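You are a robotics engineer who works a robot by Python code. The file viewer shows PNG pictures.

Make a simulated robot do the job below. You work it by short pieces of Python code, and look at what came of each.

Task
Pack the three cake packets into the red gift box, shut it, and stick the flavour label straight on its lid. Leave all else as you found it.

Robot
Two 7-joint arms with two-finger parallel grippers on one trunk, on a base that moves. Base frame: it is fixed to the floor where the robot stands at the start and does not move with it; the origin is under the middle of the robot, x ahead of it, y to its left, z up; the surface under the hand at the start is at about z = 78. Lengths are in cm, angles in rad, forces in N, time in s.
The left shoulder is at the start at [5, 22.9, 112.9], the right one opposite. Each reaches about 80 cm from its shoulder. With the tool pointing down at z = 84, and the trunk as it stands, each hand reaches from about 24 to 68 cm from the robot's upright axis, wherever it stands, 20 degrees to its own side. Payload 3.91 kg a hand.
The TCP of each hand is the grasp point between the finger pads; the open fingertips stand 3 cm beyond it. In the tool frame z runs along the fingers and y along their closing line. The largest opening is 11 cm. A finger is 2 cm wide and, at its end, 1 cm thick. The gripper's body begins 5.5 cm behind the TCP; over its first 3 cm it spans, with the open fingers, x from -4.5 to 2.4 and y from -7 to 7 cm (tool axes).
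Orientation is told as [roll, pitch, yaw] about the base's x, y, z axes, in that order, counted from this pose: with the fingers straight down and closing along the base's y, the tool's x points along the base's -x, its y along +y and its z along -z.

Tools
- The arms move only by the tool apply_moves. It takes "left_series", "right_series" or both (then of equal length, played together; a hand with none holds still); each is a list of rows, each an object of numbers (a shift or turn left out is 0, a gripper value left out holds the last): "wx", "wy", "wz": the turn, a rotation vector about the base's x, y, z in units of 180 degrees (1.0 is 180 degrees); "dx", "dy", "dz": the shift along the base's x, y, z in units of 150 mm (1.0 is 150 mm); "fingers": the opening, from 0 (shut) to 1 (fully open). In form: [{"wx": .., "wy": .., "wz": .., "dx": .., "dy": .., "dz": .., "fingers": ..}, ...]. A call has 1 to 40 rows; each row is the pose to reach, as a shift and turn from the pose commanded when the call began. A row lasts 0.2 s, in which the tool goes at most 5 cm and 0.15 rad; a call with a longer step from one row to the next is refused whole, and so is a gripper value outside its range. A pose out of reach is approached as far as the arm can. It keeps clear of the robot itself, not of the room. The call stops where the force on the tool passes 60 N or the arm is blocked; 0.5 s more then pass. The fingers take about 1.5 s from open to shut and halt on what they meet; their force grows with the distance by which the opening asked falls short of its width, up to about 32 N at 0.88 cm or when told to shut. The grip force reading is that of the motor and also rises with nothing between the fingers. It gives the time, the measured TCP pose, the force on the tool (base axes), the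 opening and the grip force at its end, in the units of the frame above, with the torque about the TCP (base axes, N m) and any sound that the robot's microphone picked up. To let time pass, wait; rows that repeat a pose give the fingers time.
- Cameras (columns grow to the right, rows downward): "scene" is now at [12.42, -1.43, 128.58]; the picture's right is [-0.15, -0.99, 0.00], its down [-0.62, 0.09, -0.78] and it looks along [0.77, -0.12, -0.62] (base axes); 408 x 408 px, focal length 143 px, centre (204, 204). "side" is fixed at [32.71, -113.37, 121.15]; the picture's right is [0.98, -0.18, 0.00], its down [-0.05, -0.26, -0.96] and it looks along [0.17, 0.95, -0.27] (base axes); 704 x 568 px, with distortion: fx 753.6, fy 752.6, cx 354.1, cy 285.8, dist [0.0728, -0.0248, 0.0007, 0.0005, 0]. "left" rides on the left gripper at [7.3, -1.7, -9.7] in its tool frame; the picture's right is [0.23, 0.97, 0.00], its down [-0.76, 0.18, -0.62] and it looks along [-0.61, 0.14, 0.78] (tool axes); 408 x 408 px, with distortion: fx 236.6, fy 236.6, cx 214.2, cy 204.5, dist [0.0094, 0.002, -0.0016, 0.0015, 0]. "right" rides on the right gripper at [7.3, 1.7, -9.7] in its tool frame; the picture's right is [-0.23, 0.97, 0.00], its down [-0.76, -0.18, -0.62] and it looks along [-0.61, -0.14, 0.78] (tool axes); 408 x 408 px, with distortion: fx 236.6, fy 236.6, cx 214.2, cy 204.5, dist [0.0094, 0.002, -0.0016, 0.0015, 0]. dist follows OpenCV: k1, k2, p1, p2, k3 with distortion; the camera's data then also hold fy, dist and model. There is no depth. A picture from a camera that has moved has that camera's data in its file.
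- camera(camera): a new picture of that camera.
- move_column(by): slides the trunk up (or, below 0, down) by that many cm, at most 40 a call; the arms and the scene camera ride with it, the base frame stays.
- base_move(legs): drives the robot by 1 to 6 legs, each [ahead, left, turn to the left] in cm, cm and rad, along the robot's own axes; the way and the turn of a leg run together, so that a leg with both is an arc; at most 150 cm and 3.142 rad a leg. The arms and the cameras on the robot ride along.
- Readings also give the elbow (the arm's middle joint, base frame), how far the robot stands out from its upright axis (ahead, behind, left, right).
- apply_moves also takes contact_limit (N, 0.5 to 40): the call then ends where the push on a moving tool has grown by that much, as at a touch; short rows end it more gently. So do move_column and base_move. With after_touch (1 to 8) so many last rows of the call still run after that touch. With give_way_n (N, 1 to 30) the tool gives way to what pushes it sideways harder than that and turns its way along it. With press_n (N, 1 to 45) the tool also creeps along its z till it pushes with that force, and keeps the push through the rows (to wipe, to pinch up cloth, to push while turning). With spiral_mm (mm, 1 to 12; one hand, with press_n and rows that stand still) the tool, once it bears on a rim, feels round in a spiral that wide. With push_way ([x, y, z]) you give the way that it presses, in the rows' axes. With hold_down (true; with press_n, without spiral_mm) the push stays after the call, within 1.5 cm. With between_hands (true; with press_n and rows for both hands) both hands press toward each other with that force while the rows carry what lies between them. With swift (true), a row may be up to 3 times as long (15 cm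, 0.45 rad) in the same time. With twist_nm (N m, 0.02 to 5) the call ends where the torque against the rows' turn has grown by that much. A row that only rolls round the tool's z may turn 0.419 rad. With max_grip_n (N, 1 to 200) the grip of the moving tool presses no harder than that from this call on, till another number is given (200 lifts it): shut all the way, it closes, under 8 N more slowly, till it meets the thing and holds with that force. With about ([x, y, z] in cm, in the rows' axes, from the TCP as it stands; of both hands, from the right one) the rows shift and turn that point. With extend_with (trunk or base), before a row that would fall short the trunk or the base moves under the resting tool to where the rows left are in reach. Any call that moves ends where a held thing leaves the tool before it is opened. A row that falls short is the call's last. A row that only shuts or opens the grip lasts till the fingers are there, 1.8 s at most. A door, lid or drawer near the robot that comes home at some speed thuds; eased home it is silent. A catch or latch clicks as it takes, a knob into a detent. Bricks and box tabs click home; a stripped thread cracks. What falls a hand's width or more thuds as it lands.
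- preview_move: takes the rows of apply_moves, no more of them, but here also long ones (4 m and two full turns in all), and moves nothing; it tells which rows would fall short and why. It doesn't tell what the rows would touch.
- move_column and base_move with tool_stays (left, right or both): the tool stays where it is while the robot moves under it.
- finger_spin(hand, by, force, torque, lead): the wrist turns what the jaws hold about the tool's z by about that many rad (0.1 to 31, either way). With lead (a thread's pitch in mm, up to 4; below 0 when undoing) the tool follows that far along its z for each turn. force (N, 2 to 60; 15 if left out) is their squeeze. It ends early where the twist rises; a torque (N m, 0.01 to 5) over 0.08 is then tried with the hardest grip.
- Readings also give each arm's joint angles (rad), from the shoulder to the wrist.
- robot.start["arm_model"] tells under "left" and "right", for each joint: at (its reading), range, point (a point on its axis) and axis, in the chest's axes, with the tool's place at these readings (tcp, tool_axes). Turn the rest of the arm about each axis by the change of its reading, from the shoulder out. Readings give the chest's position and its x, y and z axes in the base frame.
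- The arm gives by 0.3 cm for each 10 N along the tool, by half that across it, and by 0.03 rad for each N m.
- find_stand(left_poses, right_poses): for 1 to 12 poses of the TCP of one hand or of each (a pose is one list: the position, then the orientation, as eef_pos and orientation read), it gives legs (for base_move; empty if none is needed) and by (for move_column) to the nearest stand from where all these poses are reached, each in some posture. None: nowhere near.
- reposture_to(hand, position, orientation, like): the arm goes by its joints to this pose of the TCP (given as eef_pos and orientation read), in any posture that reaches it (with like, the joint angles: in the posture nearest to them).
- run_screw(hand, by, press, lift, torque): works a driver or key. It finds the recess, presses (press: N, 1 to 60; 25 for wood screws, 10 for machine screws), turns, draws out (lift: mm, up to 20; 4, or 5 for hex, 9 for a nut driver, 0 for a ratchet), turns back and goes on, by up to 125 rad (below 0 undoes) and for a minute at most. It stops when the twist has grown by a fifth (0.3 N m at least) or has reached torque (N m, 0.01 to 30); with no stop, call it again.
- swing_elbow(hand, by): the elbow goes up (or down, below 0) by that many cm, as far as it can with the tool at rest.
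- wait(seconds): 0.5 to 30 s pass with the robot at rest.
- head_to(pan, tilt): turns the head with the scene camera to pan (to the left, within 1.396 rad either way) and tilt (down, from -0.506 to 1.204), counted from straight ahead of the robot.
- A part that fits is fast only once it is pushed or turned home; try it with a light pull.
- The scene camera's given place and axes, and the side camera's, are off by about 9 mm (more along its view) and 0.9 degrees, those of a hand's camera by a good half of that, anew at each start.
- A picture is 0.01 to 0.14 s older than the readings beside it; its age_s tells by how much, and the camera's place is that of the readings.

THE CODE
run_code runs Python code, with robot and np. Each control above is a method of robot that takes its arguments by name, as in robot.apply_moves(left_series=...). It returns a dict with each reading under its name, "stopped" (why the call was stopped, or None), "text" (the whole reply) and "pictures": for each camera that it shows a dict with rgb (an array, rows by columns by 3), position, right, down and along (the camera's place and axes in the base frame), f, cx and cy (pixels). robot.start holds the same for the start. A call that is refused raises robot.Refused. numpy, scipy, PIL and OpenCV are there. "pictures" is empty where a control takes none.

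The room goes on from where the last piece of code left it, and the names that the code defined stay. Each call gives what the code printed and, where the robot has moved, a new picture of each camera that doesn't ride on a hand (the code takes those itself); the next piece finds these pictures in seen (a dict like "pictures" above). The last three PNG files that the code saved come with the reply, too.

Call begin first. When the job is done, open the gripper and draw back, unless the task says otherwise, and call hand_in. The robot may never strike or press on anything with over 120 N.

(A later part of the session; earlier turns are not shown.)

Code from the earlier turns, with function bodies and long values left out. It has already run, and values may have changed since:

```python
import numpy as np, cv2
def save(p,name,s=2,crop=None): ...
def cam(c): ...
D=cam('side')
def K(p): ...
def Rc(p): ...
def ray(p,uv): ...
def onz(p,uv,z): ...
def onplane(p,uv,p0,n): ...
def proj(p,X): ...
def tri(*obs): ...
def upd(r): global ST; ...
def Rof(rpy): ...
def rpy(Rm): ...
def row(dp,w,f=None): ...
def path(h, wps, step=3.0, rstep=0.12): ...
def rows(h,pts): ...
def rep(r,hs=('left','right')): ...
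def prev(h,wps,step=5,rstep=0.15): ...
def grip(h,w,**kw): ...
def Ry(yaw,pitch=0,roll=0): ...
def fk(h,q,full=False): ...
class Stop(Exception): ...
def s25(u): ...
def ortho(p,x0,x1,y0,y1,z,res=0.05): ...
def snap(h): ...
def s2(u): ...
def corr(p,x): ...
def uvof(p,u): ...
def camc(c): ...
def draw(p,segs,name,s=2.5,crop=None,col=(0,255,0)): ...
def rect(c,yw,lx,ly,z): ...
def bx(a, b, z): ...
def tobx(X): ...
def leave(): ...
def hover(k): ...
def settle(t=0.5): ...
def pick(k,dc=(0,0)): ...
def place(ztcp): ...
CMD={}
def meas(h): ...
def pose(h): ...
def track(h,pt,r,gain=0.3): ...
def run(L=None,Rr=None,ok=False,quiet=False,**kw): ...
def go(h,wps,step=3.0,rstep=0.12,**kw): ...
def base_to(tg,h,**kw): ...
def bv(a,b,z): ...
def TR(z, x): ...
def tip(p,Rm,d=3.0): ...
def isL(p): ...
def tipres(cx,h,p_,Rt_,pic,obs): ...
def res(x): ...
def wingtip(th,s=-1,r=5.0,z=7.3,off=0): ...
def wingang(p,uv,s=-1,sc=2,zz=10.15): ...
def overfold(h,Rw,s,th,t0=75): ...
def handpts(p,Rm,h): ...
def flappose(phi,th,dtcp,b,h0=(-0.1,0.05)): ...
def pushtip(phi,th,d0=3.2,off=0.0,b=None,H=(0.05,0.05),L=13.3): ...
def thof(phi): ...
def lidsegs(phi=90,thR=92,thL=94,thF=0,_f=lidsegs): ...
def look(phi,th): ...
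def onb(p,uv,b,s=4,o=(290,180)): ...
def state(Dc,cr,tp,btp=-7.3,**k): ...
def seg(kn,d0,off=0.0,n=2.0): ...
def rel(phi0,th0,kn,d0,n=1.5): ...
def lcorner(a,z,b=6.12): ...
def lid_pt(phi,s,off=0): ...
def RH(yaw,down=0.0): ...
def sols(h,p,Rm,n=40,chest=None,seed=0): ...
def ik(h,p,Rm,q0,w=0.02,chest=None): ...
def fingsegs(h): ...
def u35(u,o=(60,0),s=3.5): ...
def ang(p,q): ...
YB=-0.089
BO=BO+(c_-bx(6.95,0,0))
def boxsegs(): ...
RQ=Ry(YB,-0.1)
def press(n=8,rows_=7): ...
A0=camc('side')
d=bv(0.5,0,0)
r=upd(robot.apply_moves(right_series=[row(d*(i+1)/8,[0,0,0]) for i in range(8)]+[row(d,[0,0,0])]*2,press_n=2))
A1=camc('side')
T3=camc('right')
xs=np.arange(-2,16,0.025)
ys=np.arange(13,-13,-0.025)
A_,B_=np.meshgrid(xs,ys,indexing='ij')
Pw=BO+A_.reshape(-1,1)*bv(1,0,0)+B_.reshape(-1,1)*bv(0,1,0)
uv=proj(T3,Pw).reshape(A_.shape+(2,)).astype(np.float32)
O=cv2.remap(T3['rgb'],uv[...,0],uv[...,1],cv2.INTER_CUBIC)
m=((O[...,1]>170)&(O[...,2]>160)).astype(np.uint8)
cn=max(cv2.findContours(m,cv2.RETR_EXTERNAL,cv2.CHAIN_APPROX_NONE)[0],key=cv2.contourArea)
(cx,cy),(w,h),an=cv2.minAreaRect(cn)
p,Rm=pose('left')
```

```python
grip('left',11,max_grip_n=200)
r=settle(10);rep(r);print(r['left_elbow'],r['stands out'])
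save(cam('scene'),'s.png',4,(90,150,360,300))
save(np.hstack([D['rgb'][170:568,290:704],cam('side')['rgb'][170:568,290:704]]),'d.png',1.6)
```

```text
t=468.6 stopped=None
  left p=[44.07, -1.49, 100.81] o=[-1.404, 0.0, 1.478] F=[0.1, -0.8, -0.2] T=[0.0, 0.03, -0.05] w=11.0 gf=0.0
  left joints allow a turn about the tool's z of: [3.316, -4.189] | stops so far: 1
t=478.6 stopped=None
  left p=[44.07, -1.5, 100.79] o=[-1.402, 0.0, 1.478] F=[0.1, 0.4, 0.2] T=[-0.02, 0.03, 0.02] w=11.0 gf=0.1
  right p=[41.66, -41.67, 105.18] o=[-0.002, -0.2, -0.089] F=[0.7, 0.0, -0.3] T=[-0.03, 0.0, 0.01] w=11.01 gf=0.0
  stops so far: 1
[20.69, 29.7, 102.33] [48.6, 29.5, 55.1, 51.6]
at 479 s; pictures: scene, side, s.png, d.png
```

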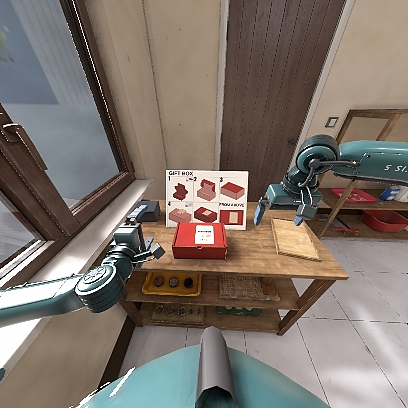

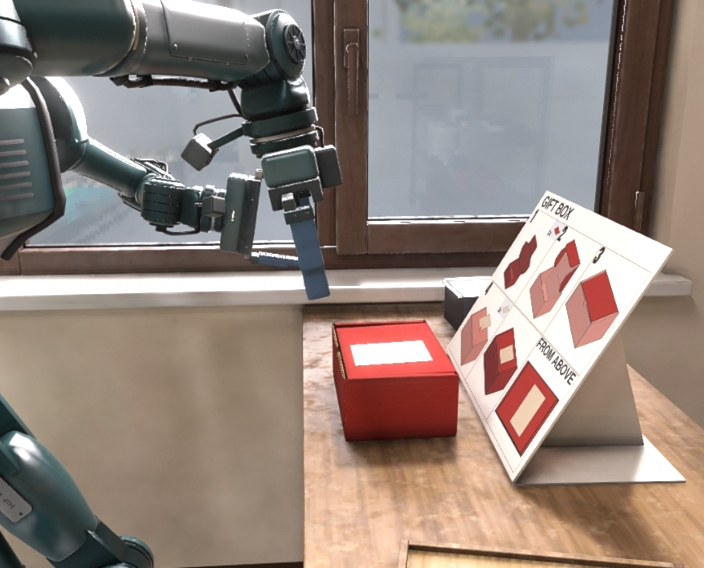

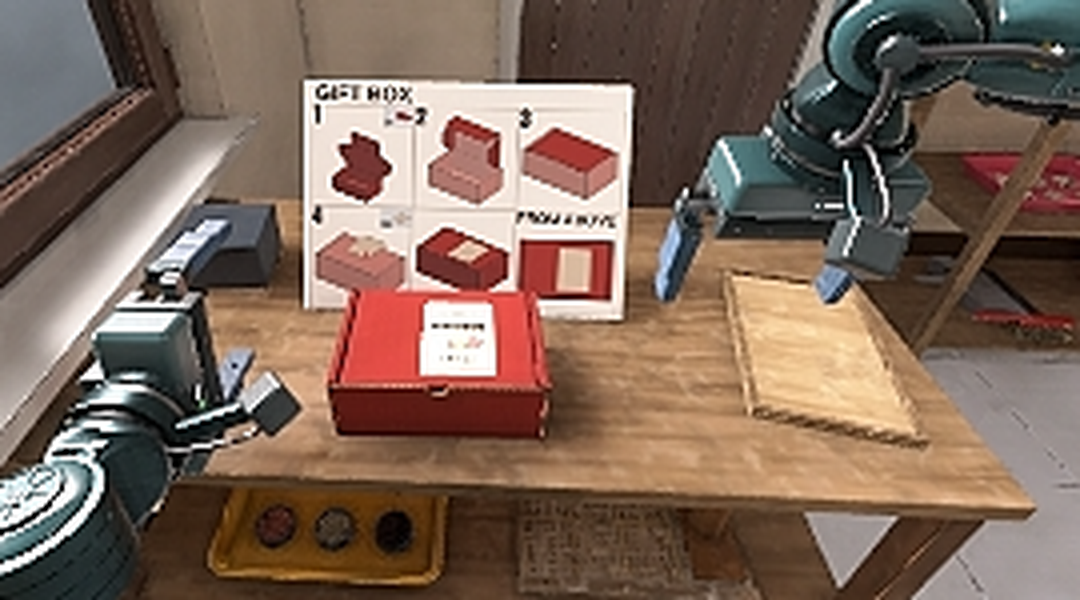

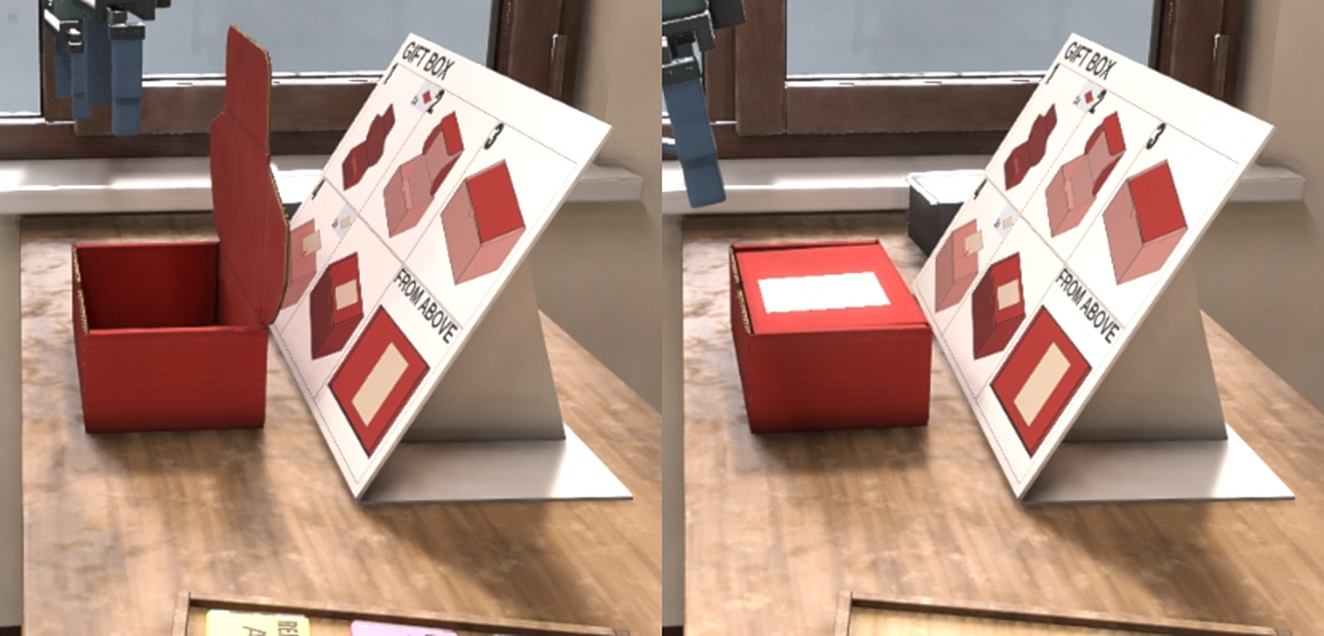

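Request:
hand_in()

```text
Handed in.
```

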